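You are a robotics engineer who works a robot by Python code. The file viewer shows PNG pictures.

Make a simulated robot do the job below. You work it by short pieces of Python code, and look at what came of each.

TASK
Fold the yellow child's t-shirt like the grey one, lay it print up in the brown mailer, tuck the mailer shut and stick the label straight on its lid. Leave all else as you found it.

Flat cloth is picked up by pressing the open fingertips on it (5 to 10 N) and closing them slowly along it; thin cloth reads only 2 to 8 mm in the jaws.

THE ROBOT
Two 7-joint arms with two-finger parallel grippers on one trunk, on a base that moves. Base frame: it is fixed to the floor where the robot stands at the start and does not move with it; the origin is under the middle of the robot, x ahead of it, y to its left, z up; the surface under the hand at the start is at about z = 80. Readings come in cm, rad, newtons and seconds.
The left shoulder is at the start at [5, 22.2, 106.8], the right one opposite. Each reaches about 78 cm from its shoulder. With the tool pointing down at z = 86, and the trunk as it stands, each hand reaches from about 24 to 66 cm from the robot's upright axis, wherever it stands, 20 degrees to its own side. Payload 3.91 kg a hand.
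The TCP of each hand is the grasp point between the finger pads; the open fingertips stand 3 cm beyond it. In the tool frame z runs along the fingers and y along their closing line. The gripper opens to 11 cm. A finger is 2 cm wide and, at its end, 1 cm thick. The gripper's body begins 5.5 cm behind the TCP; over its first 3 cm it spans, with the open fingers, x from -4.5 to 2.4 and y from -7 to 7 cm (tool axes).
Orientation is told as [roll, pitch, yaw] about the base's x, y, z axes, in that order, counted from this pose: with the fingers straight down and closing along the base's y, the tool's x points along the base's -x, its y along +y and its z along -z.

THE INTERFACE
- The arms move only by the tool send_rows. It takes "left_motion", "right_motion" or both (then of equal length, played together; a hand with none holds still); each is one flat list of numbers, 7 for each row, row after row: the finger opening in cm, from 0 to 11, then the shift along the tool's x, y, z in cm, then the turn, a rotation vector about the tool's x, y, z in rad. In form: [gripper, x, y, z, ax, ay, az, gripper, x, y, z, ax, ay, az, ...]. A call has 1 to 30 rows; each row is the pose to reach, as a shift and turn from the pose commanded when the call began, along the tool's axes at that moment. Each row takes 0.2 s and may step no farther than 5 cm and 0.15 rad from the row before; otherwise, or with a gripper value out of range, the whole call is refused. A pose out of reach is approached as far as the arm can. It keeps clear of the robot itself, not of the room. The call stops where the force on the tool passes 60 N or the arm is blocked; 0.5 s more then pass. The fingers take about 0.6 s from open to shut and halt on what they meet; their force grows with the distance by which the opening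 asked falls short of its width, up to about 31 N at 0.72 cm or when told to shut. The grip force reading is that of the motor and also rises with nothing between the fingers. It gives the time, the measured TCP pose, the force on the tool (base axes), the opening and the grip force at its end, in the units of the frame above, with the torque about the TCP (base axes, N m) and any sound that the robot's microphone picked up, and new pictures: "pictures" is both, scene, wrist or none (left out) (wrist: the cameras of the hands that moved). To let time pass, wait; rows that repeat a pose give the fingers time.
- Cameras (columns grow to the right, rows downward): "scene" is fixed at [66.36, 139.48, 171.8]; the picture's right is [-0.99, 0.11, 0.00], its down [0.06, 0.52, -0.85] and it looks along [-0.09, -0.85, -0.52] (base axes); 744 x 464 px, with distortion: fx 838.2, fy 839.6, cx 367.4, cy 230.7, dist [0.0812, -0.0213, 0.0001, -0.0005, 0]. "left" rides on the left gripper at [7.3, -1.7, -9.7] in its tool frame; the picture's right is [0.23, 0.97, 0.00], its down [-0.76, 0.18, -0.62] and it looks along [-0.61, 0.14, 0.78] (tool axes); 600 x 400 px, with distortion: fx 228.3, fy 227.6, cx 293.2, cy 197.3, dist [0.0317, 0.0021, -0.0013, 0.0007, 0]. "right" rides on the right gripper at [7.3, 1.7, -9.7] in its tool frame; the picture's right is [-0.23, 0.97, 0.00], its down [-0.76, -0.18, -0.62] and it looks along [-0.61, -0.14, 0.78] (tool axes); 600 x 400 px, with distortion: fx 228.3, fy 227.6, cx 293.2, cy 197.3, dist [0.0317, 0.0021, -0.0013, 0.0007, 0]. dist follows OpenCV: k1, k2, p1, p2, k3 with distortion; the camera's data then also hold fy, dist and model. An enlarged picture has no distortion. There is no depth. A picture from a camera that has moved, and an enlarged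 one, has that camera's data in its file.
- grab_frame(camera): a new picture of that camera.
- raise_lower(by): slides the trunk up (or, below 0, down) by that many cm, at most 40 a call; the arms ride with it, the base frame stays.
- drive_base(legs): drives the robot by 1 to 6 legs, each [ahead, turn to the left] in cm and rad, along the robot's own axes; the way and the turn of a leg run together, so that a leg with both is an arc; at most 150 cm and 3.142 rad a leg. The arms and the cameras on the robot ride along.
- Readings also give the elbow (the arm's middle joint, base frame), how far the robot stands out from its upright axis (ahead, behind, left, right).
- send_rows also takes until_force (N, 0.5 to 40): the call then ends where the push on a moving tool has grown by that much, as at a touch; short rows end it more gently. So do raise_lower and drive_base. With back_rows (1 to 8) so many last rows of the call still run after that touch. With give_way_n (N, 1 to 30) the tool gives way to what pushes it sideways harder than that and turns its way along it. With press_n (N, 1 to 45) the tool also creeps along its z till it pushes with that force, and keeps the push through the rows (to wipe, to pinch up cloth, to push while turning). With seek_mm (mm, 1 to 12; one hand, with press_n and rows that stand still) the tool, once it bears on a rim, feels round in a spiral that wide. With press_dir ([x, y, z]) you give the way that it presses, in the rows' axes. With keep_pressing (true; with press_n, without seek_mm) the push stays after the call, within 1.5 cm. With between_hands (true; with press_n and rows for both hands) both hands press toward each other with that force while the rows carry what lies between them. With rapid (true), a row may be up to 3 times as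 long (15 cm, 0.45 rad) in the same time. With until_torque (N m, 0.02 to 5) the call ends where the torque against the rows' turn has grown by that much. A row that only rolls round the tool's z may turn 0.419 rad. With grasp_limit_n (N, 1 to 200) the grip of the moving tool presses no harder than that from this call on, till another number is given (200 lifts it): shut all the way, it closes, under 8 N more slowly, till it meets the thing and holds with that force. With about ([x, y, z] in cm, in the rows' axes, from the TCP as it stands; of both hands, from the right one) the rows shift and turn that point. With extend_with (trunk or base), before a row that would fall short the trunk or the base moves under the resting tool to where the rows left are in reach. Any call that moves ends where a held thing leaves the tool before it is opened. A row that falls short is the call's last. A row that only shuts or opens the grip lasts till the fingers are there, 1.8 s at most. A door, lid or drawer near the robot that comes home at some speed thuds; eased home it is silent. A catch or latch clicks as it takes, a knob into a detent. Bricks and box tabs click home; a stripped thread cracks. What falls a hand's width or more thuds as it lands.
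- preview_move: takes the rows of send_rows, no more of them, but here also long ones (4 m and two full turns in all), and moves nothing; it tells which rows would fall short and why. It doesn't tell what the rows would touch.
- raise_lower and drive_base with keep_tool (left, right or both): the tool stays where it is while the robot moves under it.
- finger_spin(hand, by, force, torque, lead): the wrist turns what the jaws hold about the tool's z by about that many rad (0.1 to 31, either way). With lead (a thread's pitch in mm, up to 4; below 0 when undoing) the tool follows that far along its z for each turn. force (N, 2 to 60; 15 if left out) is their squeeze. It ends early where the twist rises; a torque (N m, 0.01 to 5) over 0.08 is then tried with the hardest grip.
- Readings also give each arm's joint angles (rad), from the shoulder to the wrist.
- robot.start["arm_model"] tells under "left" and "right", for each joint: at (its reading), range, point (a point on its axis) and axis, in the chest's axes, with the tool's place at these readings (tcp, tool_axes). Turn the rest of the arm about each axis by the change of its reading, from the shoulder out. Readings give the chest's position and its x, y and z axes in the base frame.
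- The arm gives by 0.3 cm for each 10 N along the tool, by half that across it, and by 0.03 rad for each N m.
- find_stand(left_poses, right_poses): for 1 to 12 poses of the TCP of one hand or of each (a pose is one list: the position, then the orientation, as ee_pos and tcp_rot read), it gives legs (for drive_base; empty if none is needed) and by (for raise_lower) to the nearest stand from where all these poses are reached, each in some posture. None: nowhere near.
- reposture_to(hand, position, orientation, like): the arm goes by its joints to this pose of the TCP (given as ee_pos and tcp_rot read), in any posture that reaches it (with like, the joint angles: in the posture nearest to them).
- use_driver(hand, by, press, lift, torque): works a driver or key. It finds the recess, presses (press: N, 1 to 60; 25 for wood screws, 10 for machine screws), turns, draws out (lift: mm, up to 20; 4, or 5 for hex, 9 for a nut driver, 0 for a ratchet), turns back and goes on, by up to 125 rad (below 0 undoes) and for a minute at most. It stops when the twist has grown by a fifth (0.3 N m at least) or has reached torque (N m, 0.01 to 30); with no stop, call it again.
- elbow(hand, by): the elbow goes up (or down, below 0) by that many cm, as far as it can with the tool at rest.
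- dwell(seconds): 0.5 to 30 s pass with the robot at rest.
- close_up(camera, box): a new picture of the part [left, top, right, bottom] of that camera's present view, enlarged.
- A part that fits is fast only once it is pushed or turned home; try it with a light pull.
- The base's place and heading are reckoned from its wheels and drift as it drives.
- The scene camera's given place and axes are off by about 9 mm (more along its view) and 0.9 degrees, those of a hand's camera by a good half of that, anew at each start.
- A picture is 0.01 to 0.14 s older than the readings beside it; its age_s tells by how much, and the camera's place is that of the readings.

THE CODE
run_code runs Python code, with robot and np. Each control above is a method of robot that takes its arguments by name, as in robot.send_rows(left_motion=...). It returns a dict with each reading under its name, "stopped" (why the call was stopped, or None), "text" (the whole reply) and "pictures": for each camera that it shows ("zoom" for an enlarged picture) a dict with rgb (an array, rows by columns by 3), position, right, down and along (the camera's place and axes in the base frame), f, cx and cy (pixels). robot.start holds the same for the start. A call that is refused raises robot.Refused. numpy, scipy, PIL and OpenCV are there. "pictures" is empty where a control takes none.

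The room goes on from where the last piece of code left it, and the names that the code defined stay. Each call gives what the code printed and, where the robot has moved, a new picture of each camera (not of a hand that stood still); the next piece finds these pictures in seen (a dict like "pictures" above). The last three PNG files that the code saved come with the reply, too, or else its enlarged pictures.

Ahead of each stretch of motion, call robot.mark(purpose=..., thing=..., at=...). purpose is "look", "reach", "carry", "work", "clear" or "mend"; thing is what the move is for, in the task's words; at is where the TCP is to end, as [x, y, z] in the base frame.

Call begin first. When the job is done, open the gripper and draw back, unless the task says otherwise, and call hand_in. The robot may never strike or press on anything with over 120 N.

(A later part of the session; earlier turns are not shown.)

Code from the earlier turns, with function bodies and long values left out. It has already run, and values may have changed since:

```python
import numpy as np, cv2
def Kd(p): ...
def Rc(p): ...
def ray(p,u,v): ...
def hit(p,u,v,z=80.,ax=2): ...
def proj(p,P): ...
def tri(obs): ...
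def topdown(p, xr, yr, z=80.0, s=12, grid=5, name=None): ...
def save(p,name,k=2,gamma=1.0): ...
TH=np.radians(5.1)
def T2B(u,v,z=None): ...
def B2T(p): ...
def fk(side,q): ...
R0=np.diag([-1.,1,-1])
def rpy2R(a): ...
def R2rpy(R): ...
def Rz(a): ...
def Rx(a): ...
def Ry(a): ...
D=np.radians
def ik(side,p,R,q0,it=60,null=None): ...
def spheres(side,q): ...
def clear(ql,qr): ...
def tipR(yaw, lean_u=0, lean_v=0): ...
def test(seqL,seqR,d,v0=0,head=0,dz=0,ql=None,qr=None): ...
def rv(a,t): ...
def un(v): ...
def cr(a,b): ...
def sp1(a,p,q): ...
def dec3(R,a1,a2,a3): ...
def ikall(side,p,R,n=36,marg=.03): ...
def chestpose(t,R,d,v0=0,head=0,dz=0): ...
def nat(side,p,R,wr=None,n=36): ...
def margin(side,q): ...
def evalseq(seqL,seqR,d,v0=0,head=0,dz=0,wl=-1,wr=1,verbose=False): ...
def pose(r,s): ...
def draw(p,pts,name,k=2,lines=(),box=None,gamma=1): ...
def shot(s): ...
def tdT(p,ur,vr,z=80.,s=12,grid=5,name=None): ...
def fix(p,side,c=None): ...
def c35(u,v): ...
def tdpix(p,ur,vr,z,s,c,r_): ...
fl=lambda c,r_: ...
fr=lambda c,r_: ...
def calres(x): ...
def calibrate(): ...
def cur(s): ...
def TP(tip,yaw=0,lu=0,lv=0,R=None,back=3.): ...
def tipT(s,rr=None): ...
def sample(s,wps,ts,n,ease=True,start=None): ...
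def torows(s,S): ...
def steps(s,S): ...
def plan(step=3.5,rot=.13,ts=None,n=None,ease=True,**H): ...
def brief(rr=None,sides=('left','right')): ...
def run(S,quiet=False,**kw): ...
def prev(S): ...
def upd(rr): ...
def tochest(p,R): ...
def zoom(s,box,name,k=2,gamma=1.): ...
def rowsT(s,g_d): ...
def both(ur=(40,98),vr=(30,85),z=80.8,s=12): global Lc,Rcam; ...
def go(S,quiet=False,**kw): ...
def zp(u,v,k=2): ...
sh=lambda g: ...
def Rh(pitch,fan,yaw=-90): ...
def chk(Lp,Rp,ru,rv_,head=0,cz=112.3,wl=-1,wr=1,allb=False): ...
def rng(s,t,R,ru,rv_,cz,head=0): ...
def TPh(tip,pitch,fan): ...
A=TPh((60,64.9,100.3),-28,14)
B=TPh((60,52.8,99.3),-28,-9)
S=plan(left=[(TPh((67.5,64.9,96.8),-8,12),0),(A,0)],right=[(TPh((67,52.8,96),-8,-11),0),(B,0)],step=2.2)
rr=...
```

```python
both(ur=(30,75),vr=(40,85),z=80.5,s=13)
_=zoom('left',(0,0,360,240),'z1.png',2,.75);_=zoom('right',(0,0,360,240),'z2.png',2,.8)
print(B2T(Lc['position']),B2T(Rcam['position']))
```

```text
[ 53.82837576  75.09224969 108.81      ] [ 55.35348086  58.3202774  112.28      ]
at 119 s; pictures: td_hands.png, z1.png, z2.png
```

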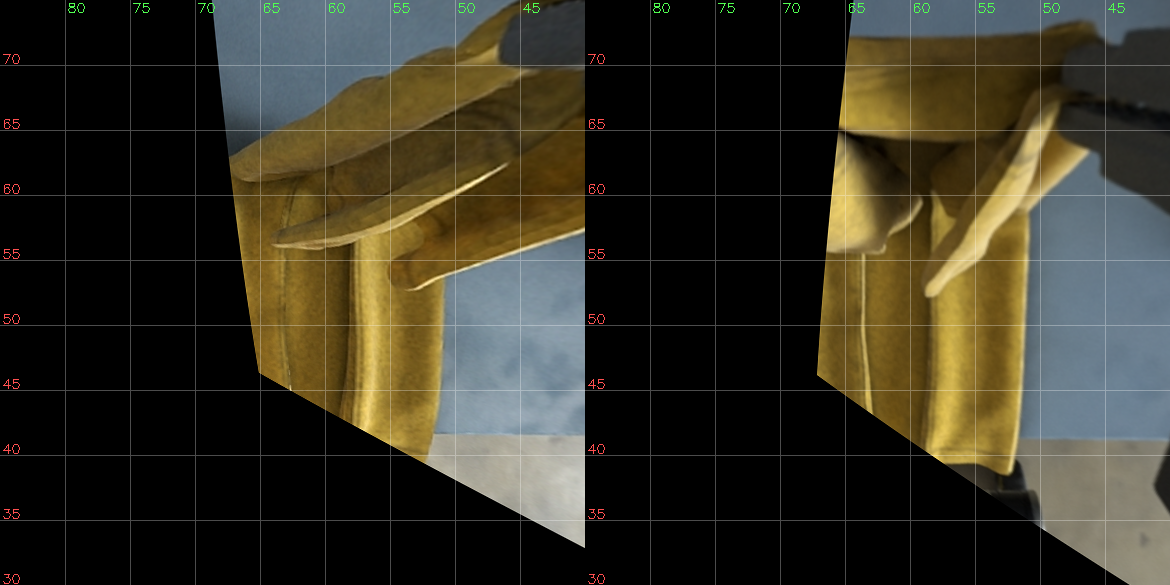

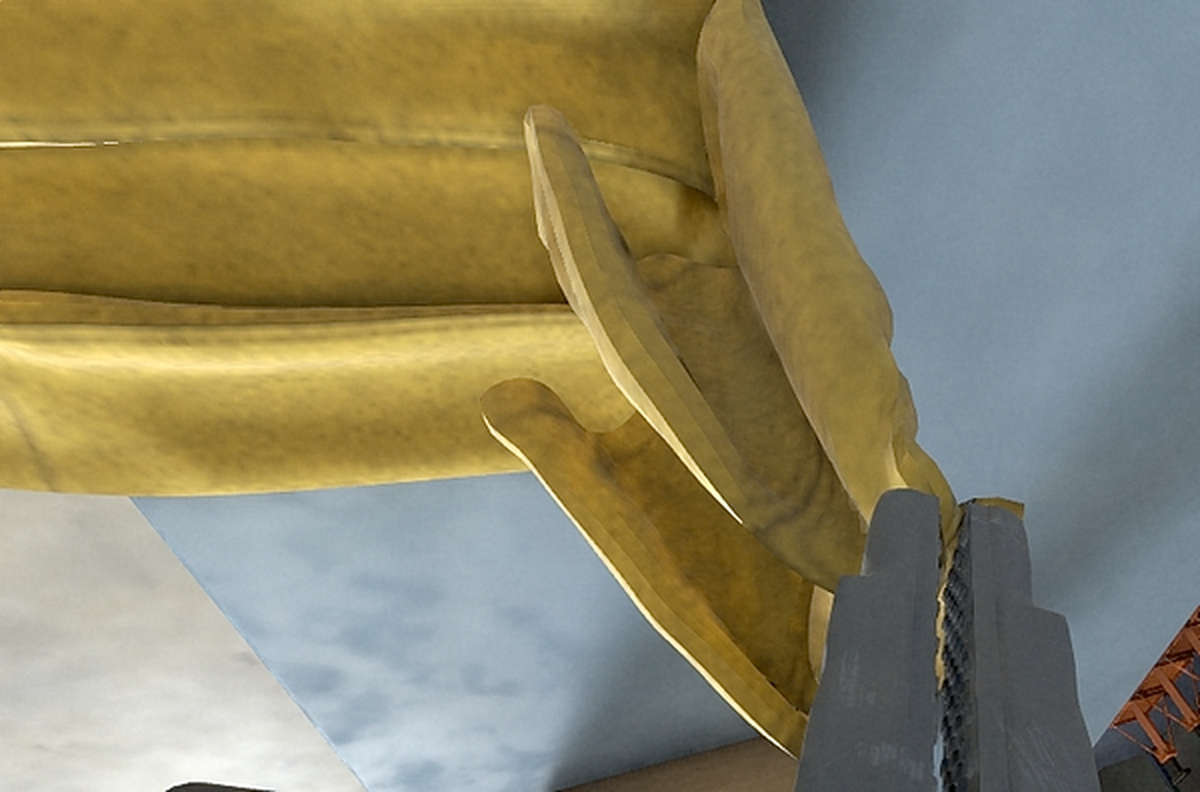

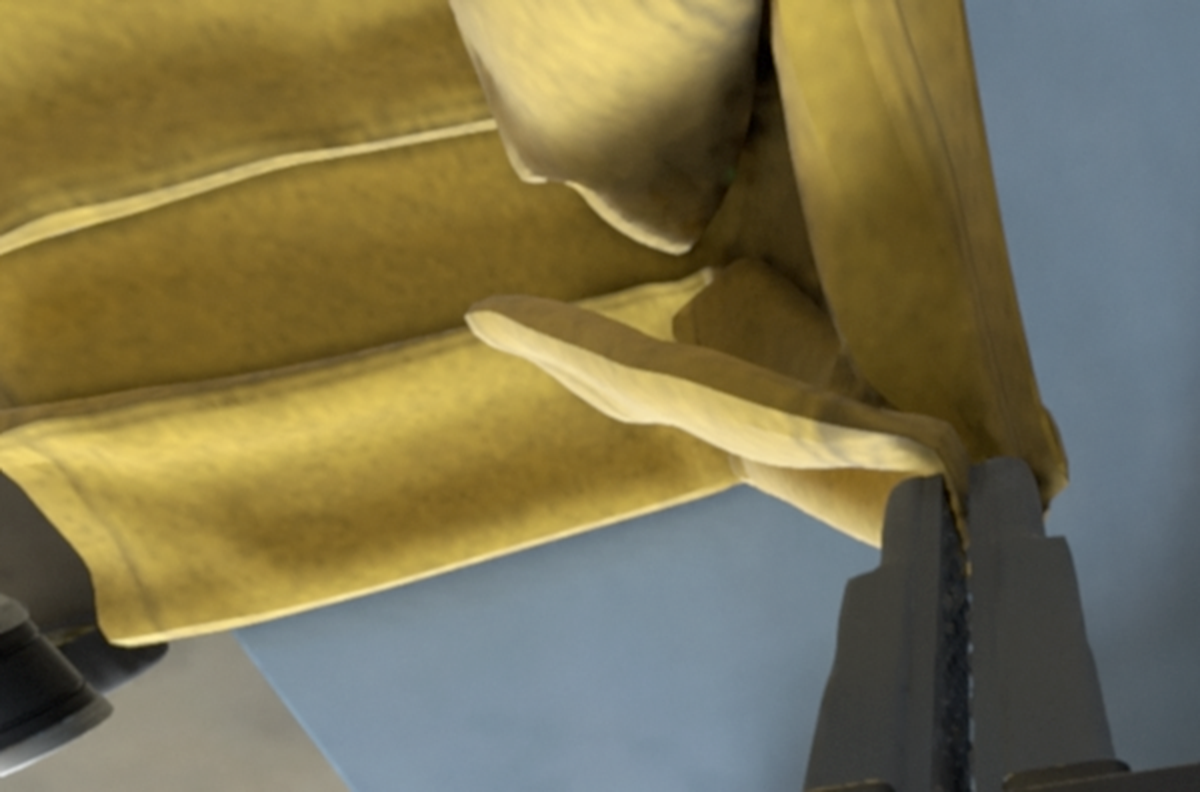

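```python
zl=robot.close_up(camera='left',box=[0,0,360,240])['pictures']['zoom'];zr=robot.close_up(camera='right',box=[0,0,360,240])['pictures']['zoom']
X,e=tri([(fix(zl,'left'),*zp(485,400)),(fix(zr,'right'),*zp(470,315))]);print('right sleeve tip',B2T(X).round(1),e)
X,e=tri([(fix(zl,'left'),*zp(742,522)),(fix(zr,'right'),*zp(690,250))]);print('left sleeve hinge',B2T(X).round(1),e)
X,e=tri([(fix(zl,'left'),*zp(530,112)),(fix(zr,'right'),*zp(530,180))]);print('left sleeve ?',B2T(X).round(1),e)
A=TPh((46.5,64.9,93.3),-38,18);B=TPh((47,52.8,92.6),-38,-5)
full=plan(left=[(TPh((53,64.9,98),-34,16),0),(A,0),(TPh((40.5,65,83.5),-46,20),0)],right=[(TPh((53.3,52.8,97.1),-34,-7),0),(B,0),(TPh((41.5,52.8,83.5),-46,-3),0)],step=2.2);prev(full)
```

```text
right sleeve tip [53.  58.6 86.3] [0.14625940874943488, 0.14625940874943516]
left sleeve hinge [58.5 58.6 92.7] [0.4292904882776212, 0.4292904882776102]
left sleeve ? [56.1 62.5 76.7] [0.3182261732721179, 0.31822617327211494]
17 rows: every row is in reach
at 119 s; pictures: scene, 163_zoom.png, 164_zoom.png
```

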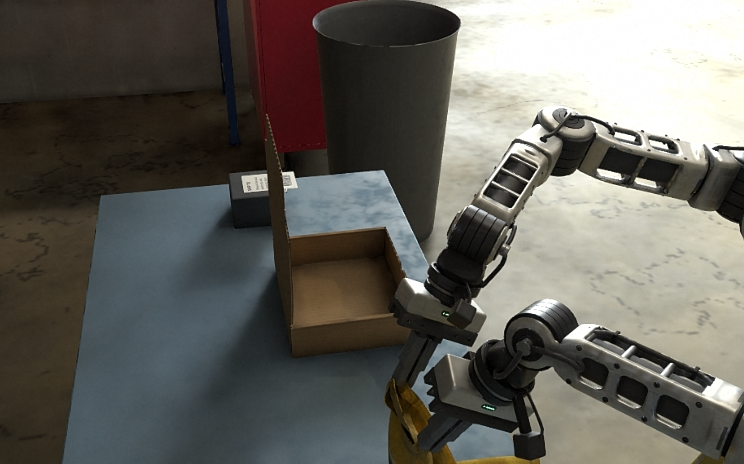

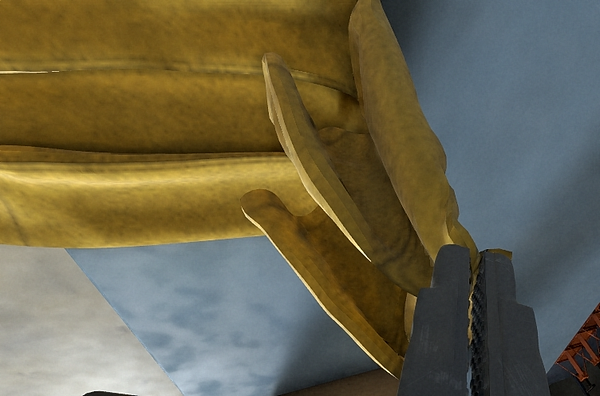

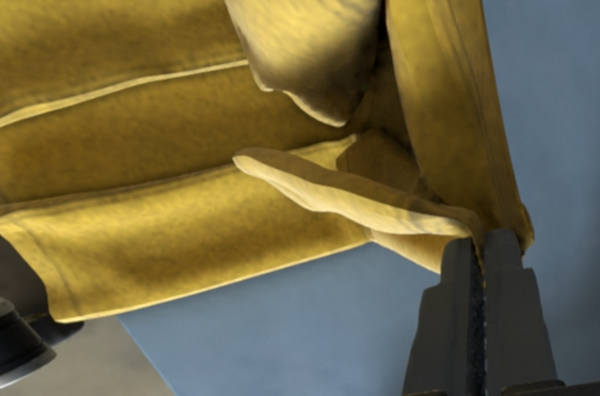

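```python
robot.mark(purpose='work',thing="yellow t-shirt: fold it in half",at=list(TPh((40.5,65,83.5),-46,20)[0]))
S=plan(left=[(TPh((53,64.9,98),-34,16),0),(A,0)],right=[(TPh((53.3,52.6,97.1),-34,-7),0),(B,0)],step=2.2);rr=go(S)
both(ur=(30,75),vr=(40,85),z=81,s=13)
```

```text
t 120.9 stopped: None chest z 112.31
  left tip [46.53 64.97 93.26] rpy [  39.2  -14.1 -101.3] F [1.3, -1.4, 2.6] open 0.35 grip 8.2 q [ 1.66  0.75 -1.76  2.11  0.93 -1.01 -0.1 ]
  right tip [47.01 52.81 92.59] rpy [ 37.9   4.1 -86.9] F [-0.8, -0.4, 1.4] open 0.29 grip 31.5 q [ 1.87  0.47 -1.98  2.02 -2.15  1.14  0.16]
  >> left joints allow a turn about the tool's z of: [3.491, -4.363] | right joints allow a turn about the tool's z of: [3.665, -3.491]
at 122 s; pictures: scene, right, left, td_hands.png
```

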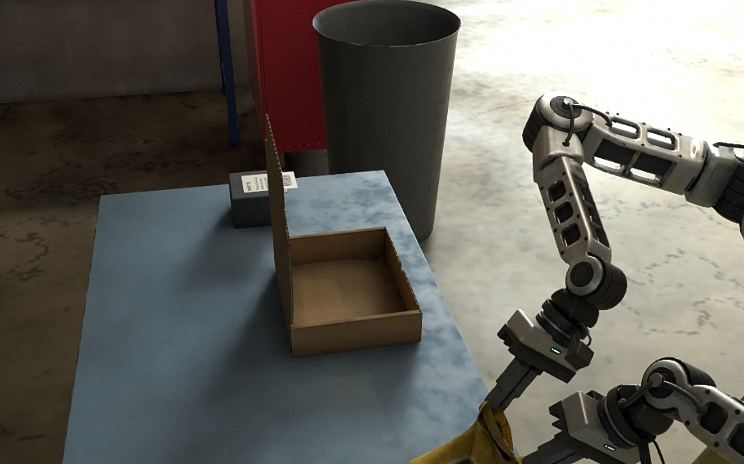

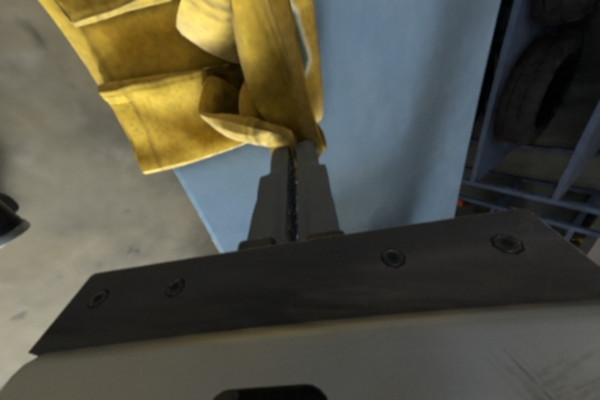

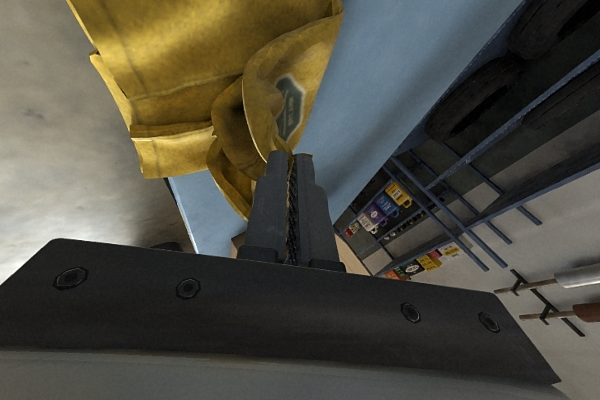

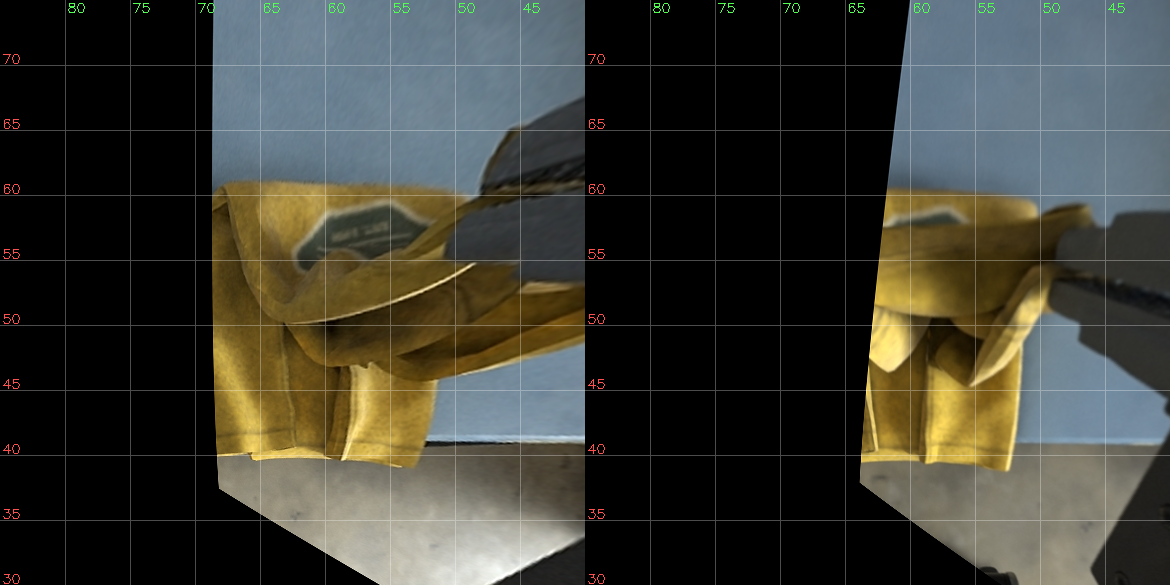

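```python
A=TPh((39.8,65.2,83.2),-47,20);B=TPh((40.8,52.8,83.2),-47,-3)
S=plan(left=[(TPh((42,65.1,88.5),-43,19),0),(A,0)],right=[(TPh((42.8,52.8,88.2),-43,-4),0),(B,0)],step=1.8);rr=go(S)
both(ur=(30,75),vr=(40,85),z=82,s=13)
_=zoom('left',(170,10,470,210),'z1.png',2,.75);_=zoom('right',(170,0,470,200),'z2.png',2,.8)
```

```text
t 127.5 stopped: None chest z 112.33
  left tip [39.81 65.17 83.23] rpy [  48.8  -13.6 -105.2] F [0.6, -1.9, 3.5] open 0.35 grip 8.4 q [ 1.29  0.81 -1.91  2.29  0.14 -1.06  0.22]
  right tip [40.8  52.74 83.21] rpy [ 47.1   2.1 -87.7] F [-1.7, 0.4, 1.0] open 0.29 grip 31.1 q [ 1.62  0.34 -2.18  2.18 -2.69  1.41  0.6 ]
  >> left joints allow a turn about the tool's z of: [3.84, -4.363] | right joints allow a turn about the tool's z of: [2.793, -4.014]
at 128 s; pictures: scene, right, left, td_hands.png, z1.png, z2.png
```

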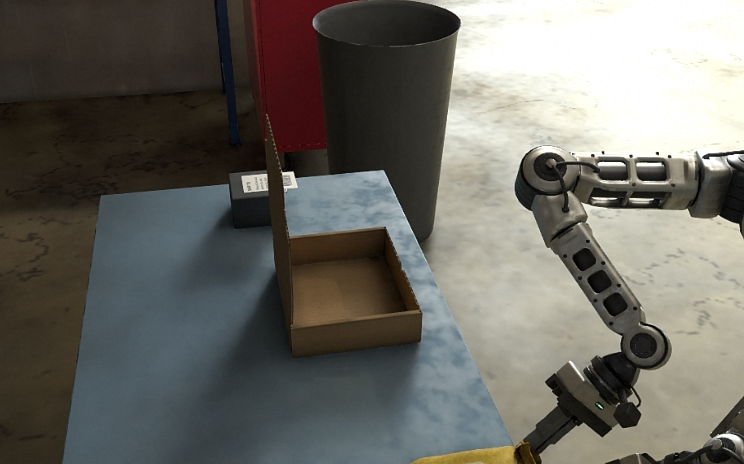

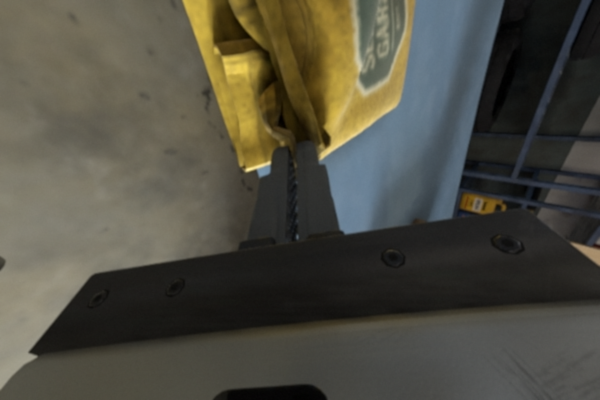

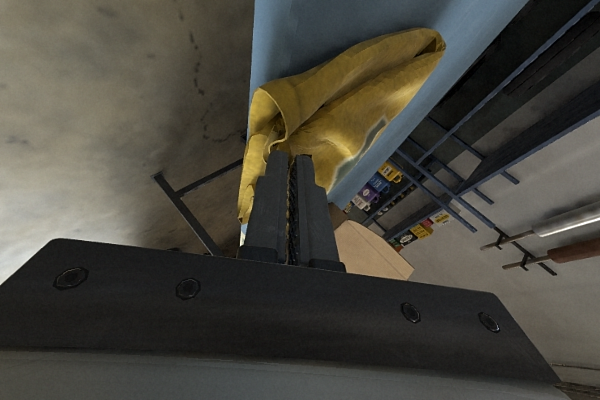

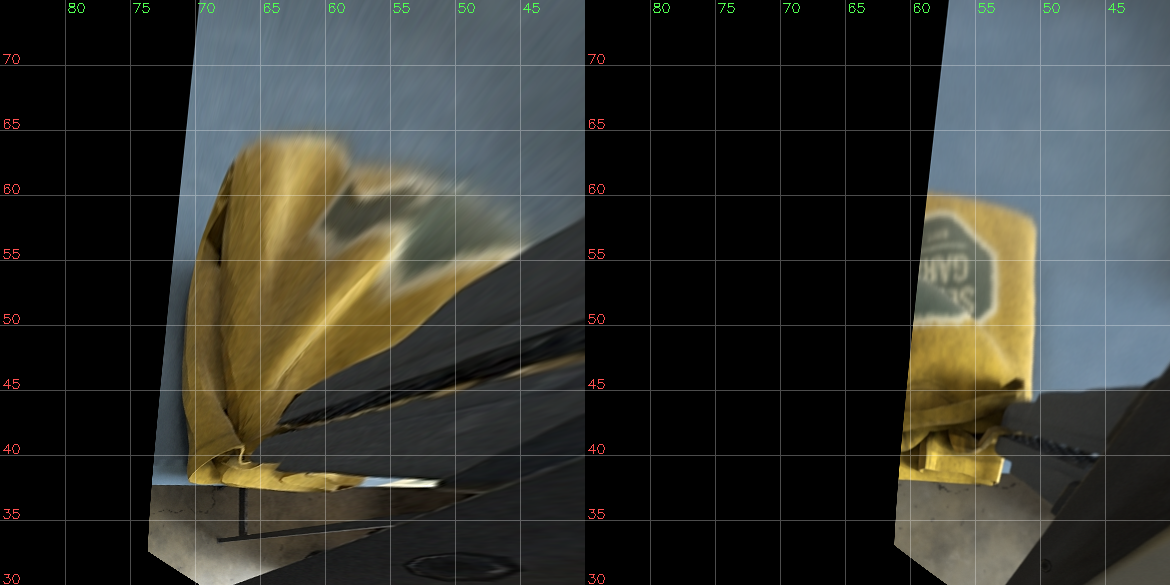

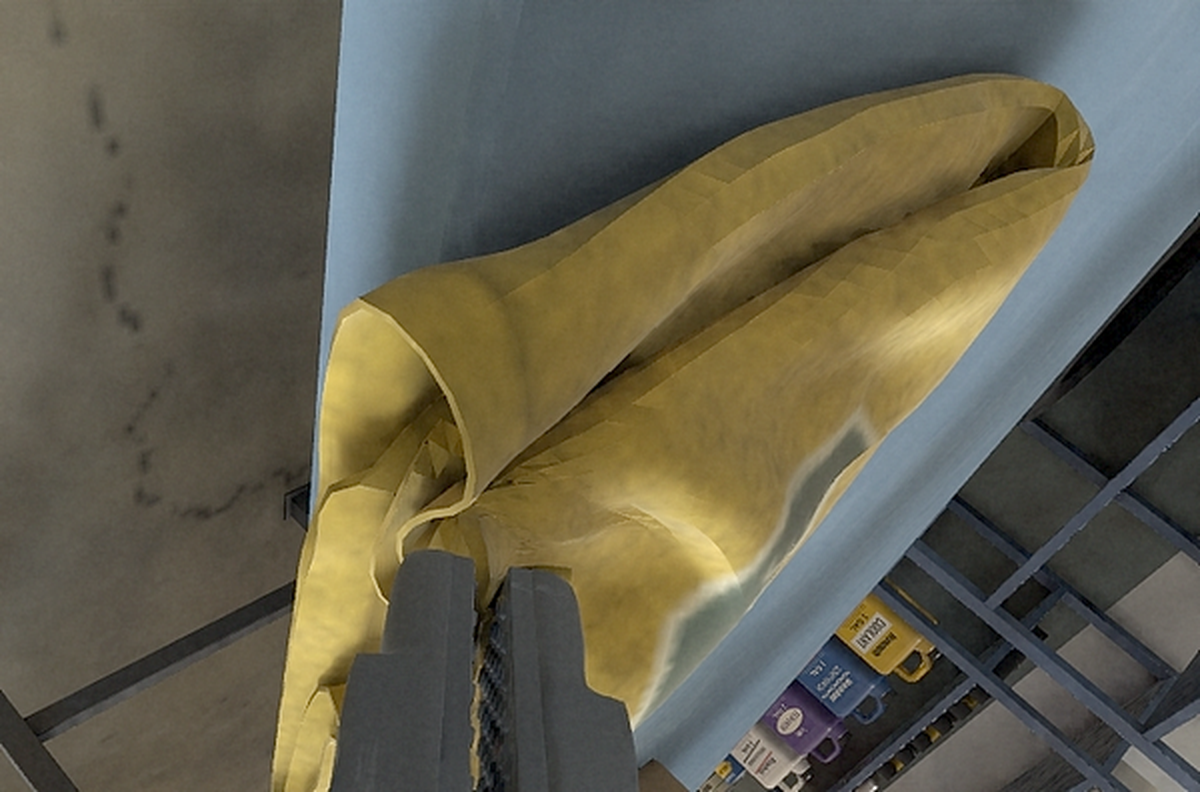

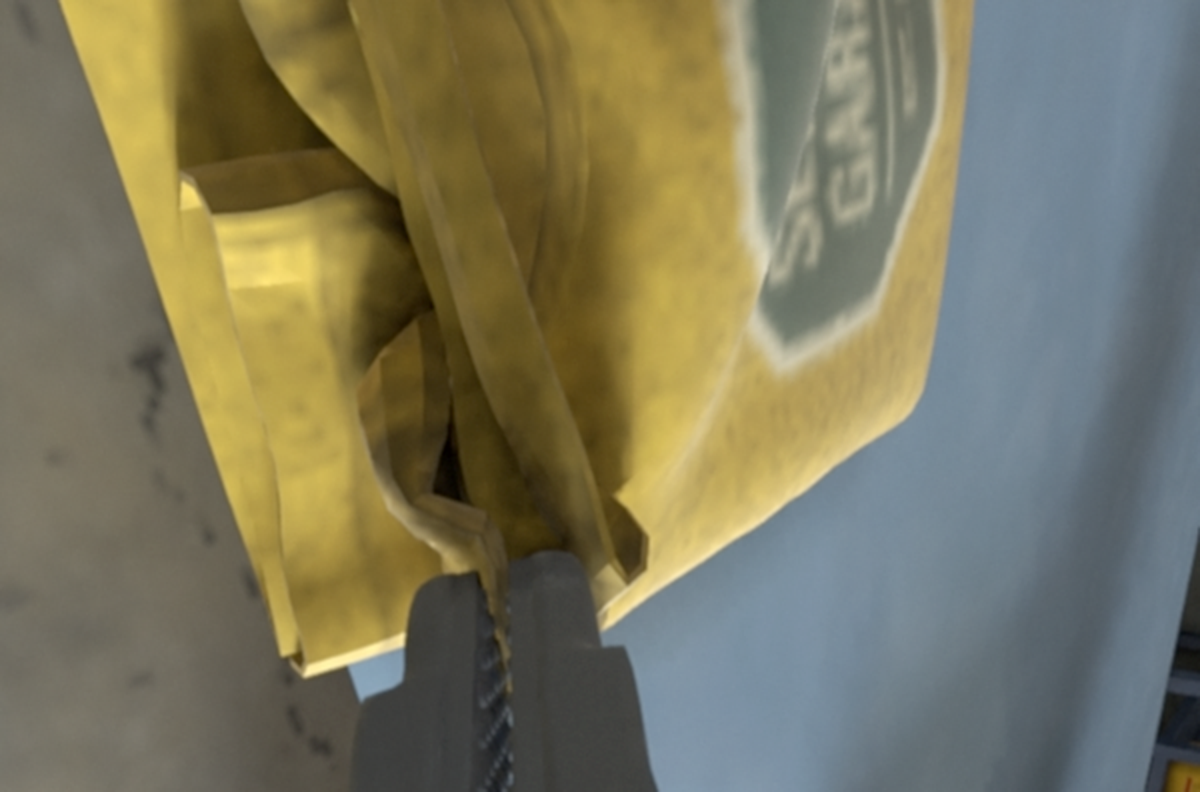

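```python
A=TPh((36.3,67.3,85.8),-50,28);B=TPh((36.8,53.8,85.8),-50,5)
robot.mark(purpose='reach',thing="folded yellow t-shirt, collar end",at=list(A[0]))
S=plan(left=[(TPh((39.6,65.3,83.4),-47,20),1.8),(TPh((37.6,66.3,85),-48,23),2.6),(A,6)],right=[(TPh((40.6,52.8,83.4),-47,-2),1.8),(TPh((38.4,53.2,85),-48,1),2.6),(B,6)],step=1.,n=8);rr=go(S)
if rr:
    both(ur=(30,75),vr=(40,85),z=82,s=13)
    ZA=zoom('left',(220,10,520,210),'z1.png',2,.75);ZB=zoom('right',(220,0,520,200),'z2.png',2,.8)
    print(B2T(Lc['position']),B2T(Rcam['position']))
```

```text
t 129.6 stopped: None chest z 112.33
  left tip [36.26 67.29 85.78] rpy [  53.5  -17.4 -112. ] F [1.7, -2.1, 3.5] open 5.95 grip 0.1 q [ 1.26  1.04 -1.93  2.45 -0.02 -0.88  0.2 ]
  right tip [36.81 53.82 85.78] rpy [ 50.4  -3.3 -93.9] F [-0.7, -1.3, 0.2] open 6.02 grip 0.0 q [ 1.6   0.16 -2.09  2.23 -2.54  1.76  0.69]
  >> left joints allow a turn about the tool's z of: [3.665, -4.538] | right joints allow a turn about the tool's z of: [2.618, -2.618]
[29.29206152 79.60123889 89.51      ] [28.59993614 62.28420789 94.81      ]
at 130 s; pictures: scene, right, left, td_hands.png, z1.png, z2.png
```

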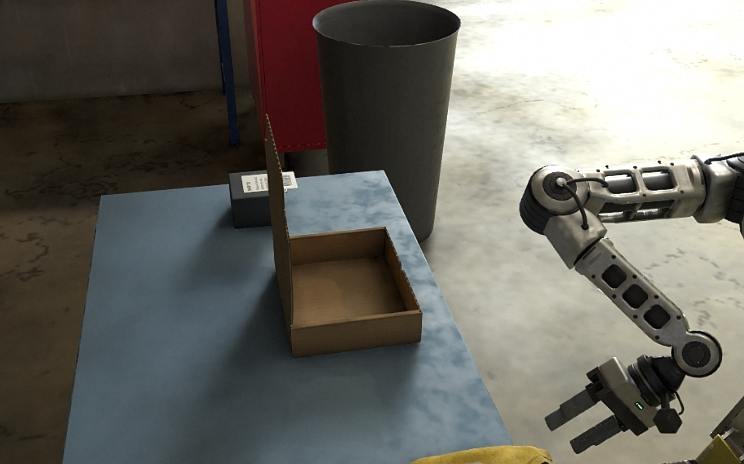

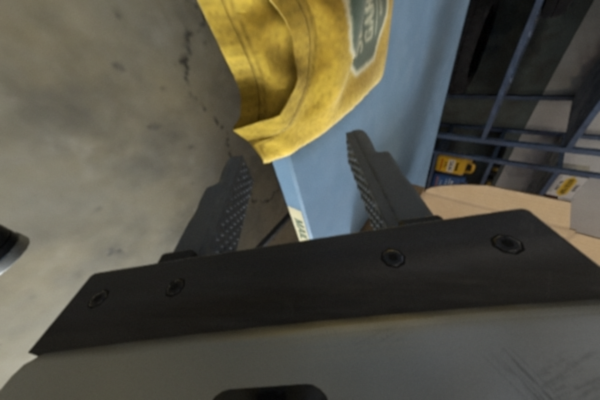

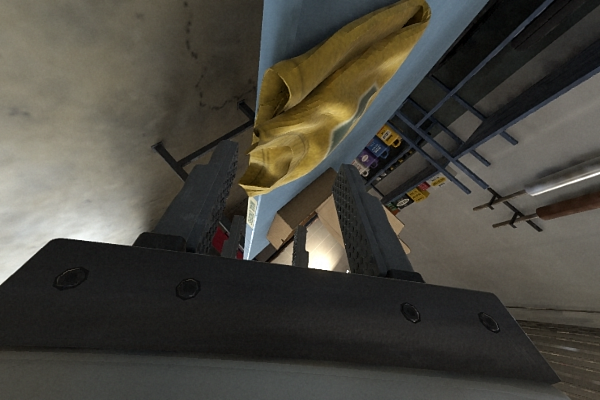

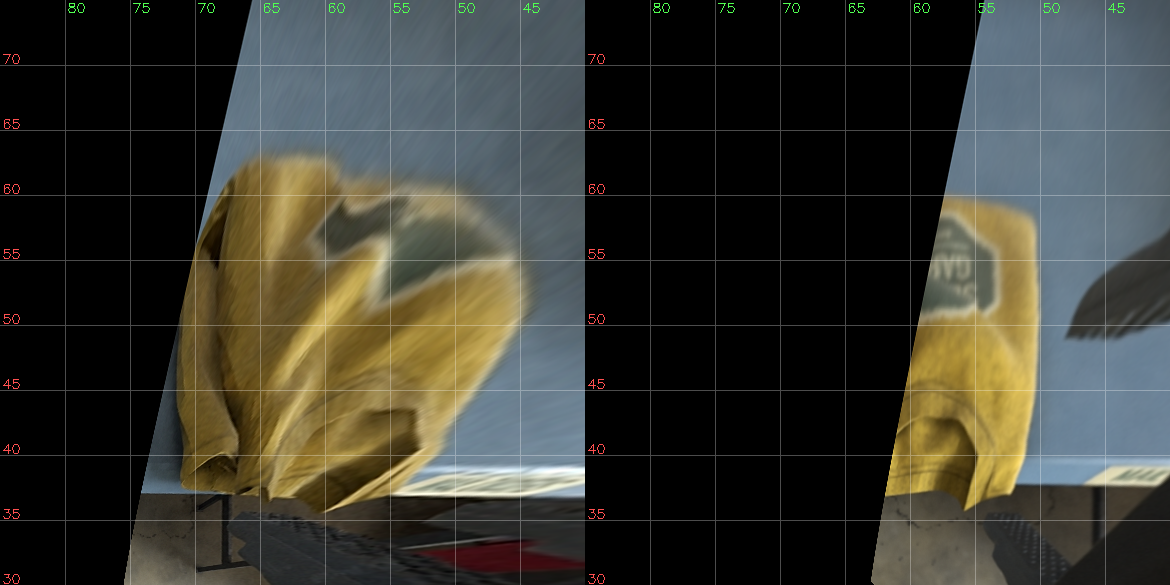

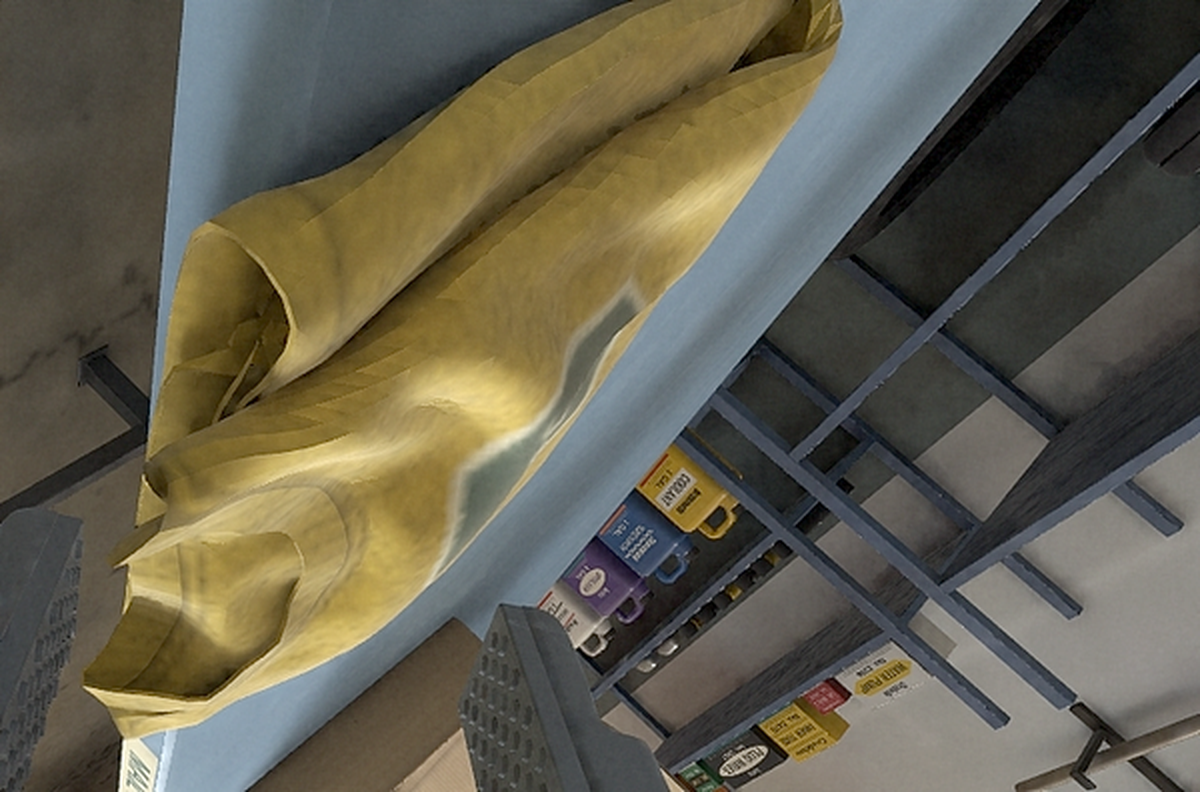

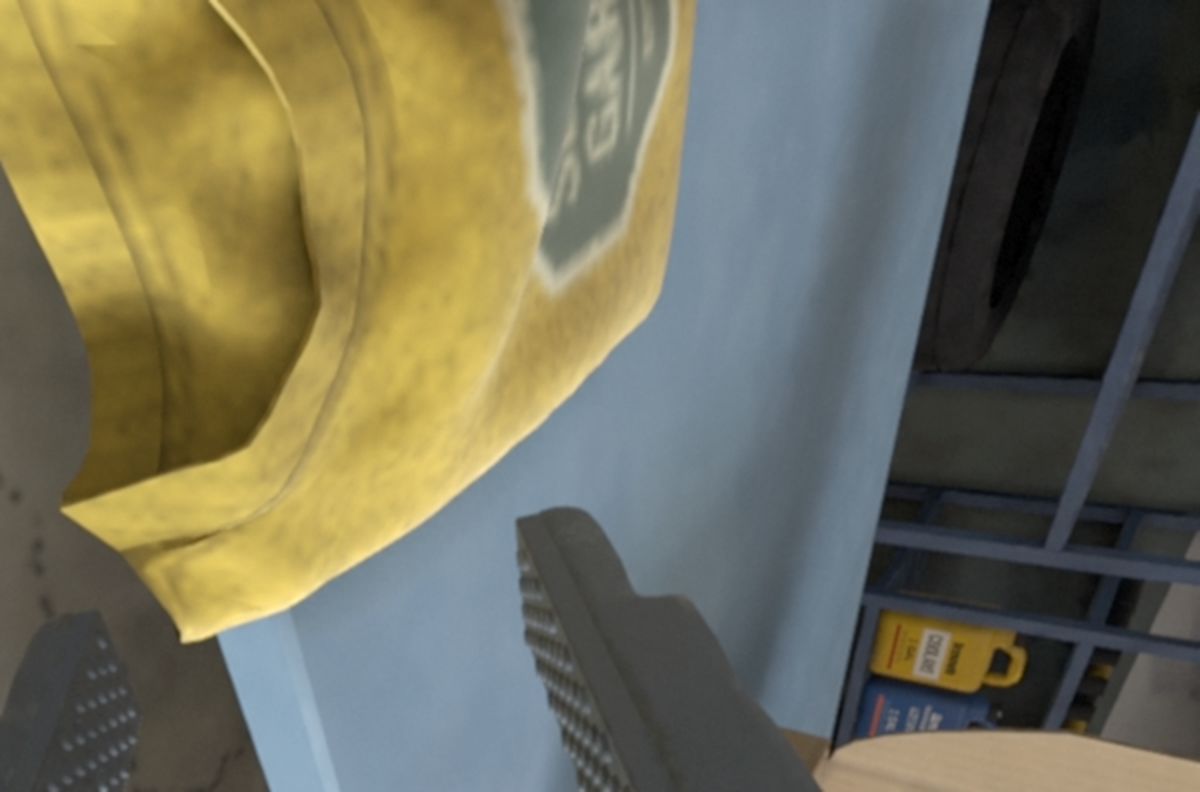

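```python
fa=fix(ZA,'left');fb=fix(ZB,'right')
for n,a,b in [('collar tip R',(85,688),(63,510)),('shoulder R',(122,737),(185,641)),('front neck',(303,560),(320,300)),('print corner',(428,590),(550,292))]:
    X,e=tri([(fa,*zp(*a)),(fb,*zp(*b))]);print(n,B2T(X).round(1),np.round(e,2))
def hitT(p,u,v,val,ax):
    r_=Rz(-TH)@ray(p,u,v);o=B2T(p['position']);return o+r_*(val-o[ax])/r_[ax]
for uv in [(293,620),(338,780)]: print('table top edge (right cam)',hitT(fb,*zp(*uv),80.05,2).round(2))
for uv in [(218,640),(270,780)]: print('table lower edge (right cam) at u=41',hitT(fb,*zp(*uv),41,0).round(2))
for uv in [(310,20),(275,160)]: print('table top edge (left cam)',hitT(fa,*zp(*uv),80.05,2).round(2))
for n,uv,v in [('hem L bottom',(207,225),68.3),('hem L top',(287,330),68.3),('hem pleat',(160,375),65.3),('shoulder L',(150,470),66.3),('collar tip L',(113,565),65),('fold far L',(838,30),68.5)]: print(n,hitT(fa,*zp(*uv),v,1).round(1))
```

```text
collar tip R [37.  54.8 80.1] [0.13 0.13]
shoulder R [37.9 51.4 80.9] [0.07 0.07]
front neck [44.5 55.8 81. ] [0.36 0.36]
print corner [48.1 54.5 84. ] [0.14 0.14]
table top edge (right cam) [41.6  49.11 80.05]
table top edge (right cam) [41.59 43.46 80.05]
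table lower edge (right cam) at u=41 [41.   48.26 77.61]
table lower edge (right cam) at u=41 [41.   42.98 77.71]
table top edge (left cam) [41.49 71.44 80.05]
table top edge (left cam) [41.29 69.37 80.05]
hem L bottom [40.3 68.3 79.7]
hem L top [39.8 68.3 82.2]
hem pleat [39.5 65.3 79.7]
shoulder L [37.3 66.3 81.9]
collar tip L [36.1 65.  82.4]
fold far L [58.2 68.5 82.7]
at 130 s; pictures: none, as the robot has not moved
```

```python
def UP(up,w,pitch,fan):
    R=Rh(pitch,fan);c=R[:,1];return TP(np.array(up,float)-c*w/2,R=R)
print(Rh(-50,30)[:,1])
vl,vr_=65.6,53.3
A=UP((42.9,vl,81.25),9,-50,30);B=UP((42.9,vr_,80.95),9,-50,7)
robot.mark(purpose='reach',thing="folded yellow t-shirt, collar end",at=list(A[0]))
S=plan(left=[(UP((39.8,66.5,87),9,-50,29),9),(UP((42.4,vl,84.6),9,-50,30),9),(A,9)],right=[(UP((39.8,53.5,87),9,-50,6),9),(UP((42.4,vr_,84.4),9,-50,7),9),(B,9)],step=1.4);rr=go(S)
if rr: ZA=zoom('left',(130,10,490,250),'z1.png',2,.75);ZB=zoom('right',(130,10,490,250),'z2.png',2,.8)
```

```text
[0.64278761 0.         0.76604444]
t 132.6 stopped: None chest z 112.39
  left tip [39.99 65.56 77.8 ] rpy [  54.3  -18.7 -113.6] F [0.6, -1.3, 4.1] open 8.96 grip 0.2 q [ 1.08  0.89 -1.91  2.12 -0.24 -0.72  0.34]
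  right tip [40.07 53.3  77.62] rpy [ 50.3  -4.4 -95.3] F [-0.2, 0.1, 3.4] open 9.02 grip 1.4 q [ 1.45  0.13 -2.24  1.97 -2.7   1.6   0.7 ]
  >> left joints allow a turn about the tool's z of: [4.014, -4.712] | right joints allow a turn about the tool's z of: [2.443, -4.014]
at 134 s; pictures: scene, right, left, z1.png, z2.png
```

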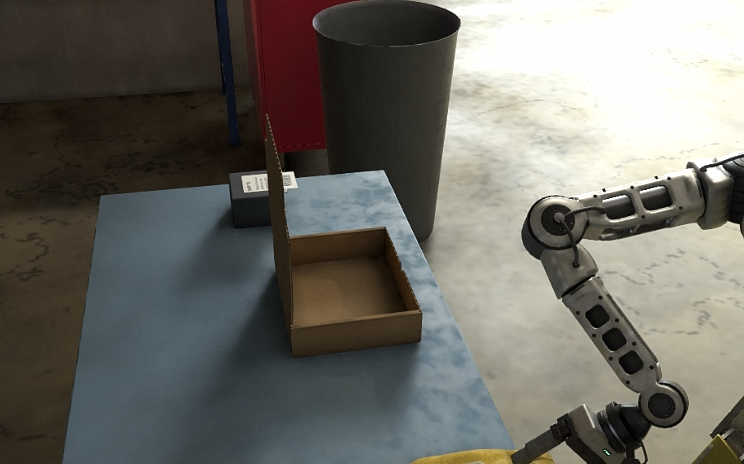

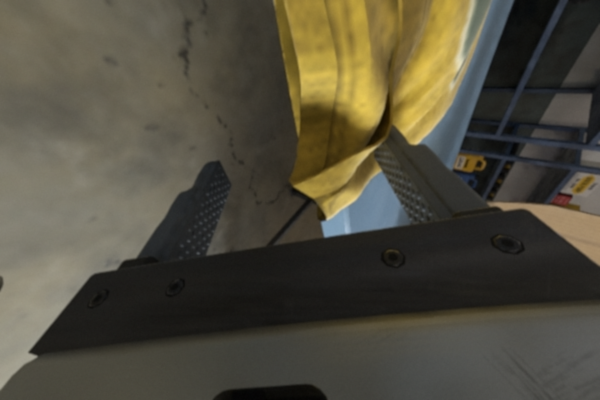

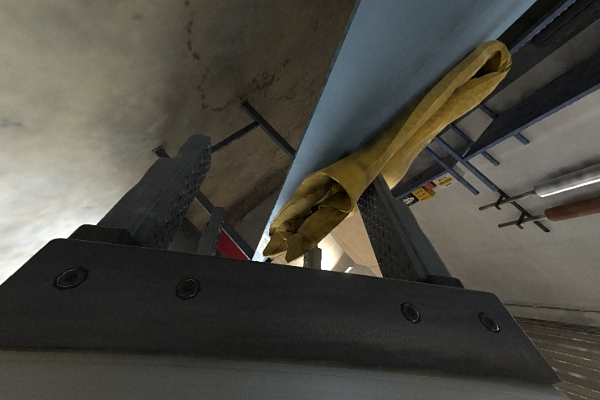

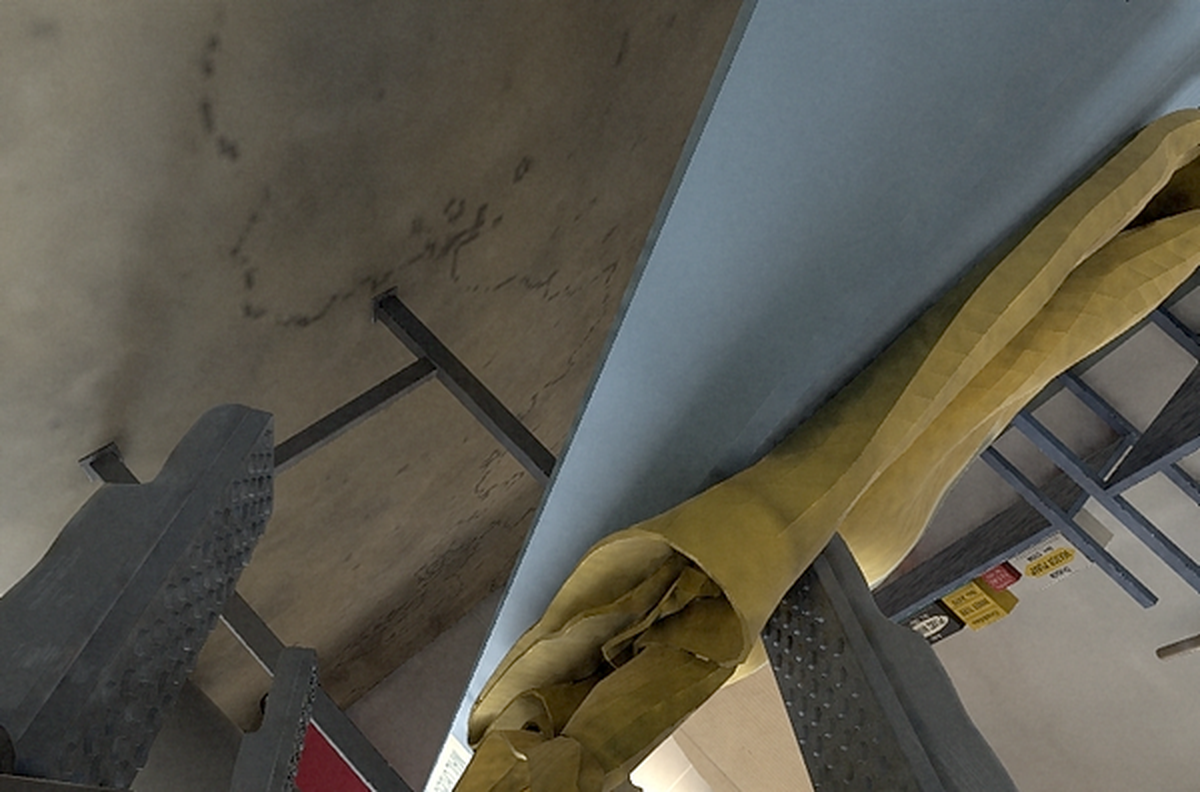

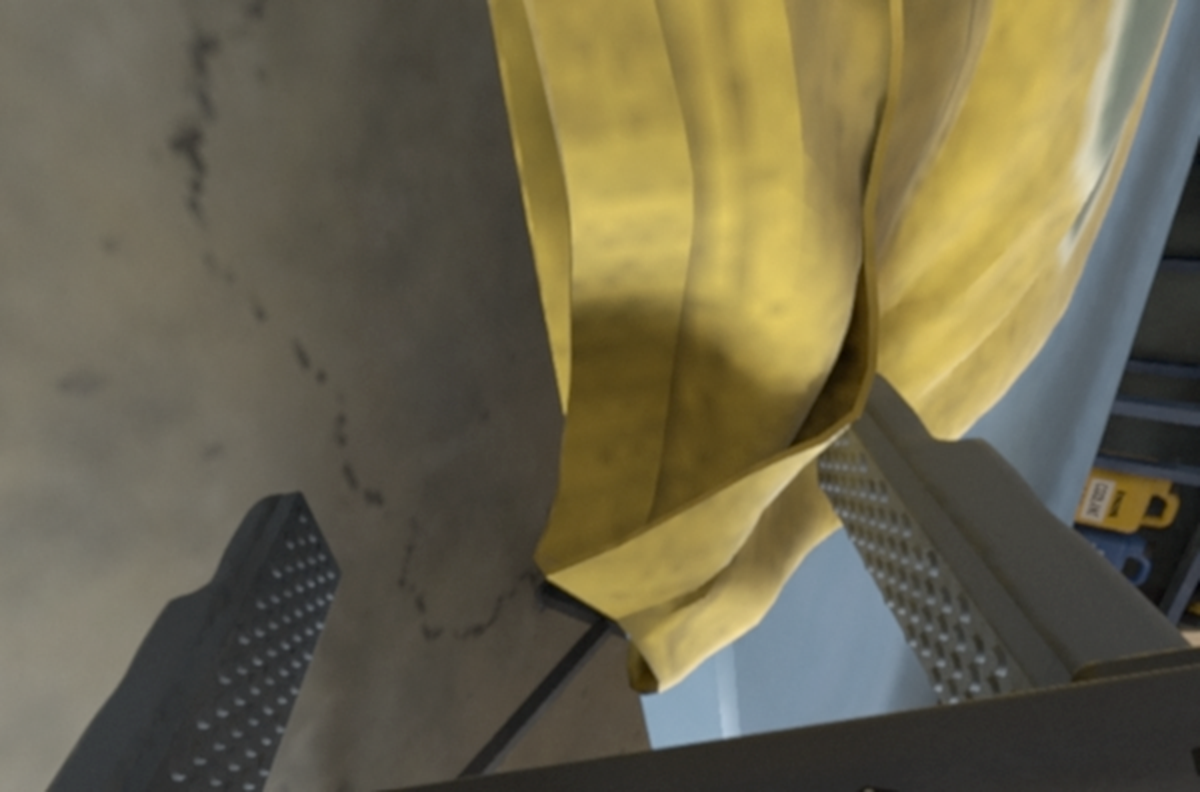

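```python
robot.mark(purpose='work',thing="folded yellow t-shirt: grip all layers at the collar end",at=list(UP((41.0,vr_,81.2),1,-50,7)[0]))
def seq(v,z0,fan):
    S=[]
    for u in (42.8,42.3,41.6,41.1,41.0): S.append((*UP((u,v,z0),9,-50,fan),9))
    ws=[8,6.6,5.2,3.8,2.5,1.5,1,1,1];gs=[9,8,6.6,5.2,3.8,2.5,0,0,0]
    for i,(w,g) in enumerate(zip(ws,gs)): S.append((*UP((41.0,v,z0+min(i,3)*.12),w,-50,fan),g))
    return S
rr=go({'left':seq(vl,81.08,30),'right':seq(vr_,80.95,7)})
if rr: ZA=zoom('left',(130,10,490,250),'z1.png',2,.75);ZB=zoom('right',(130,10,490,250),'z2.png',2,.8)
```

```text
t 137.6 stopped: None chest z 112.35
  left tip [40.67 65.6  81.06] rpy [  53.7  -18.8 -114. ] F [-0.4, -1.1, 3.4] open 0.58 grip 12.1 q [ 1.19  0.92 -1.91  2.18 -0.09 -0.71  0.26]
  right tip [40.66 53.28 80.9 ] rpy [ 49.9  -4.6 -95.6] F [-3.6, -2.7, 0.4] open 0.61 grip 11.8 q [ 1.53  0.15 -2.18  2.03 -2.61  1.61  0.66]
  >> left joints allow a turn about the tool's z of: [3.84, -4.712] | right joints allow a turn about the tool's z of: [2.618, -4.014]
at 138 s; pictures: scene, right, left, z1.png, z2.png
```

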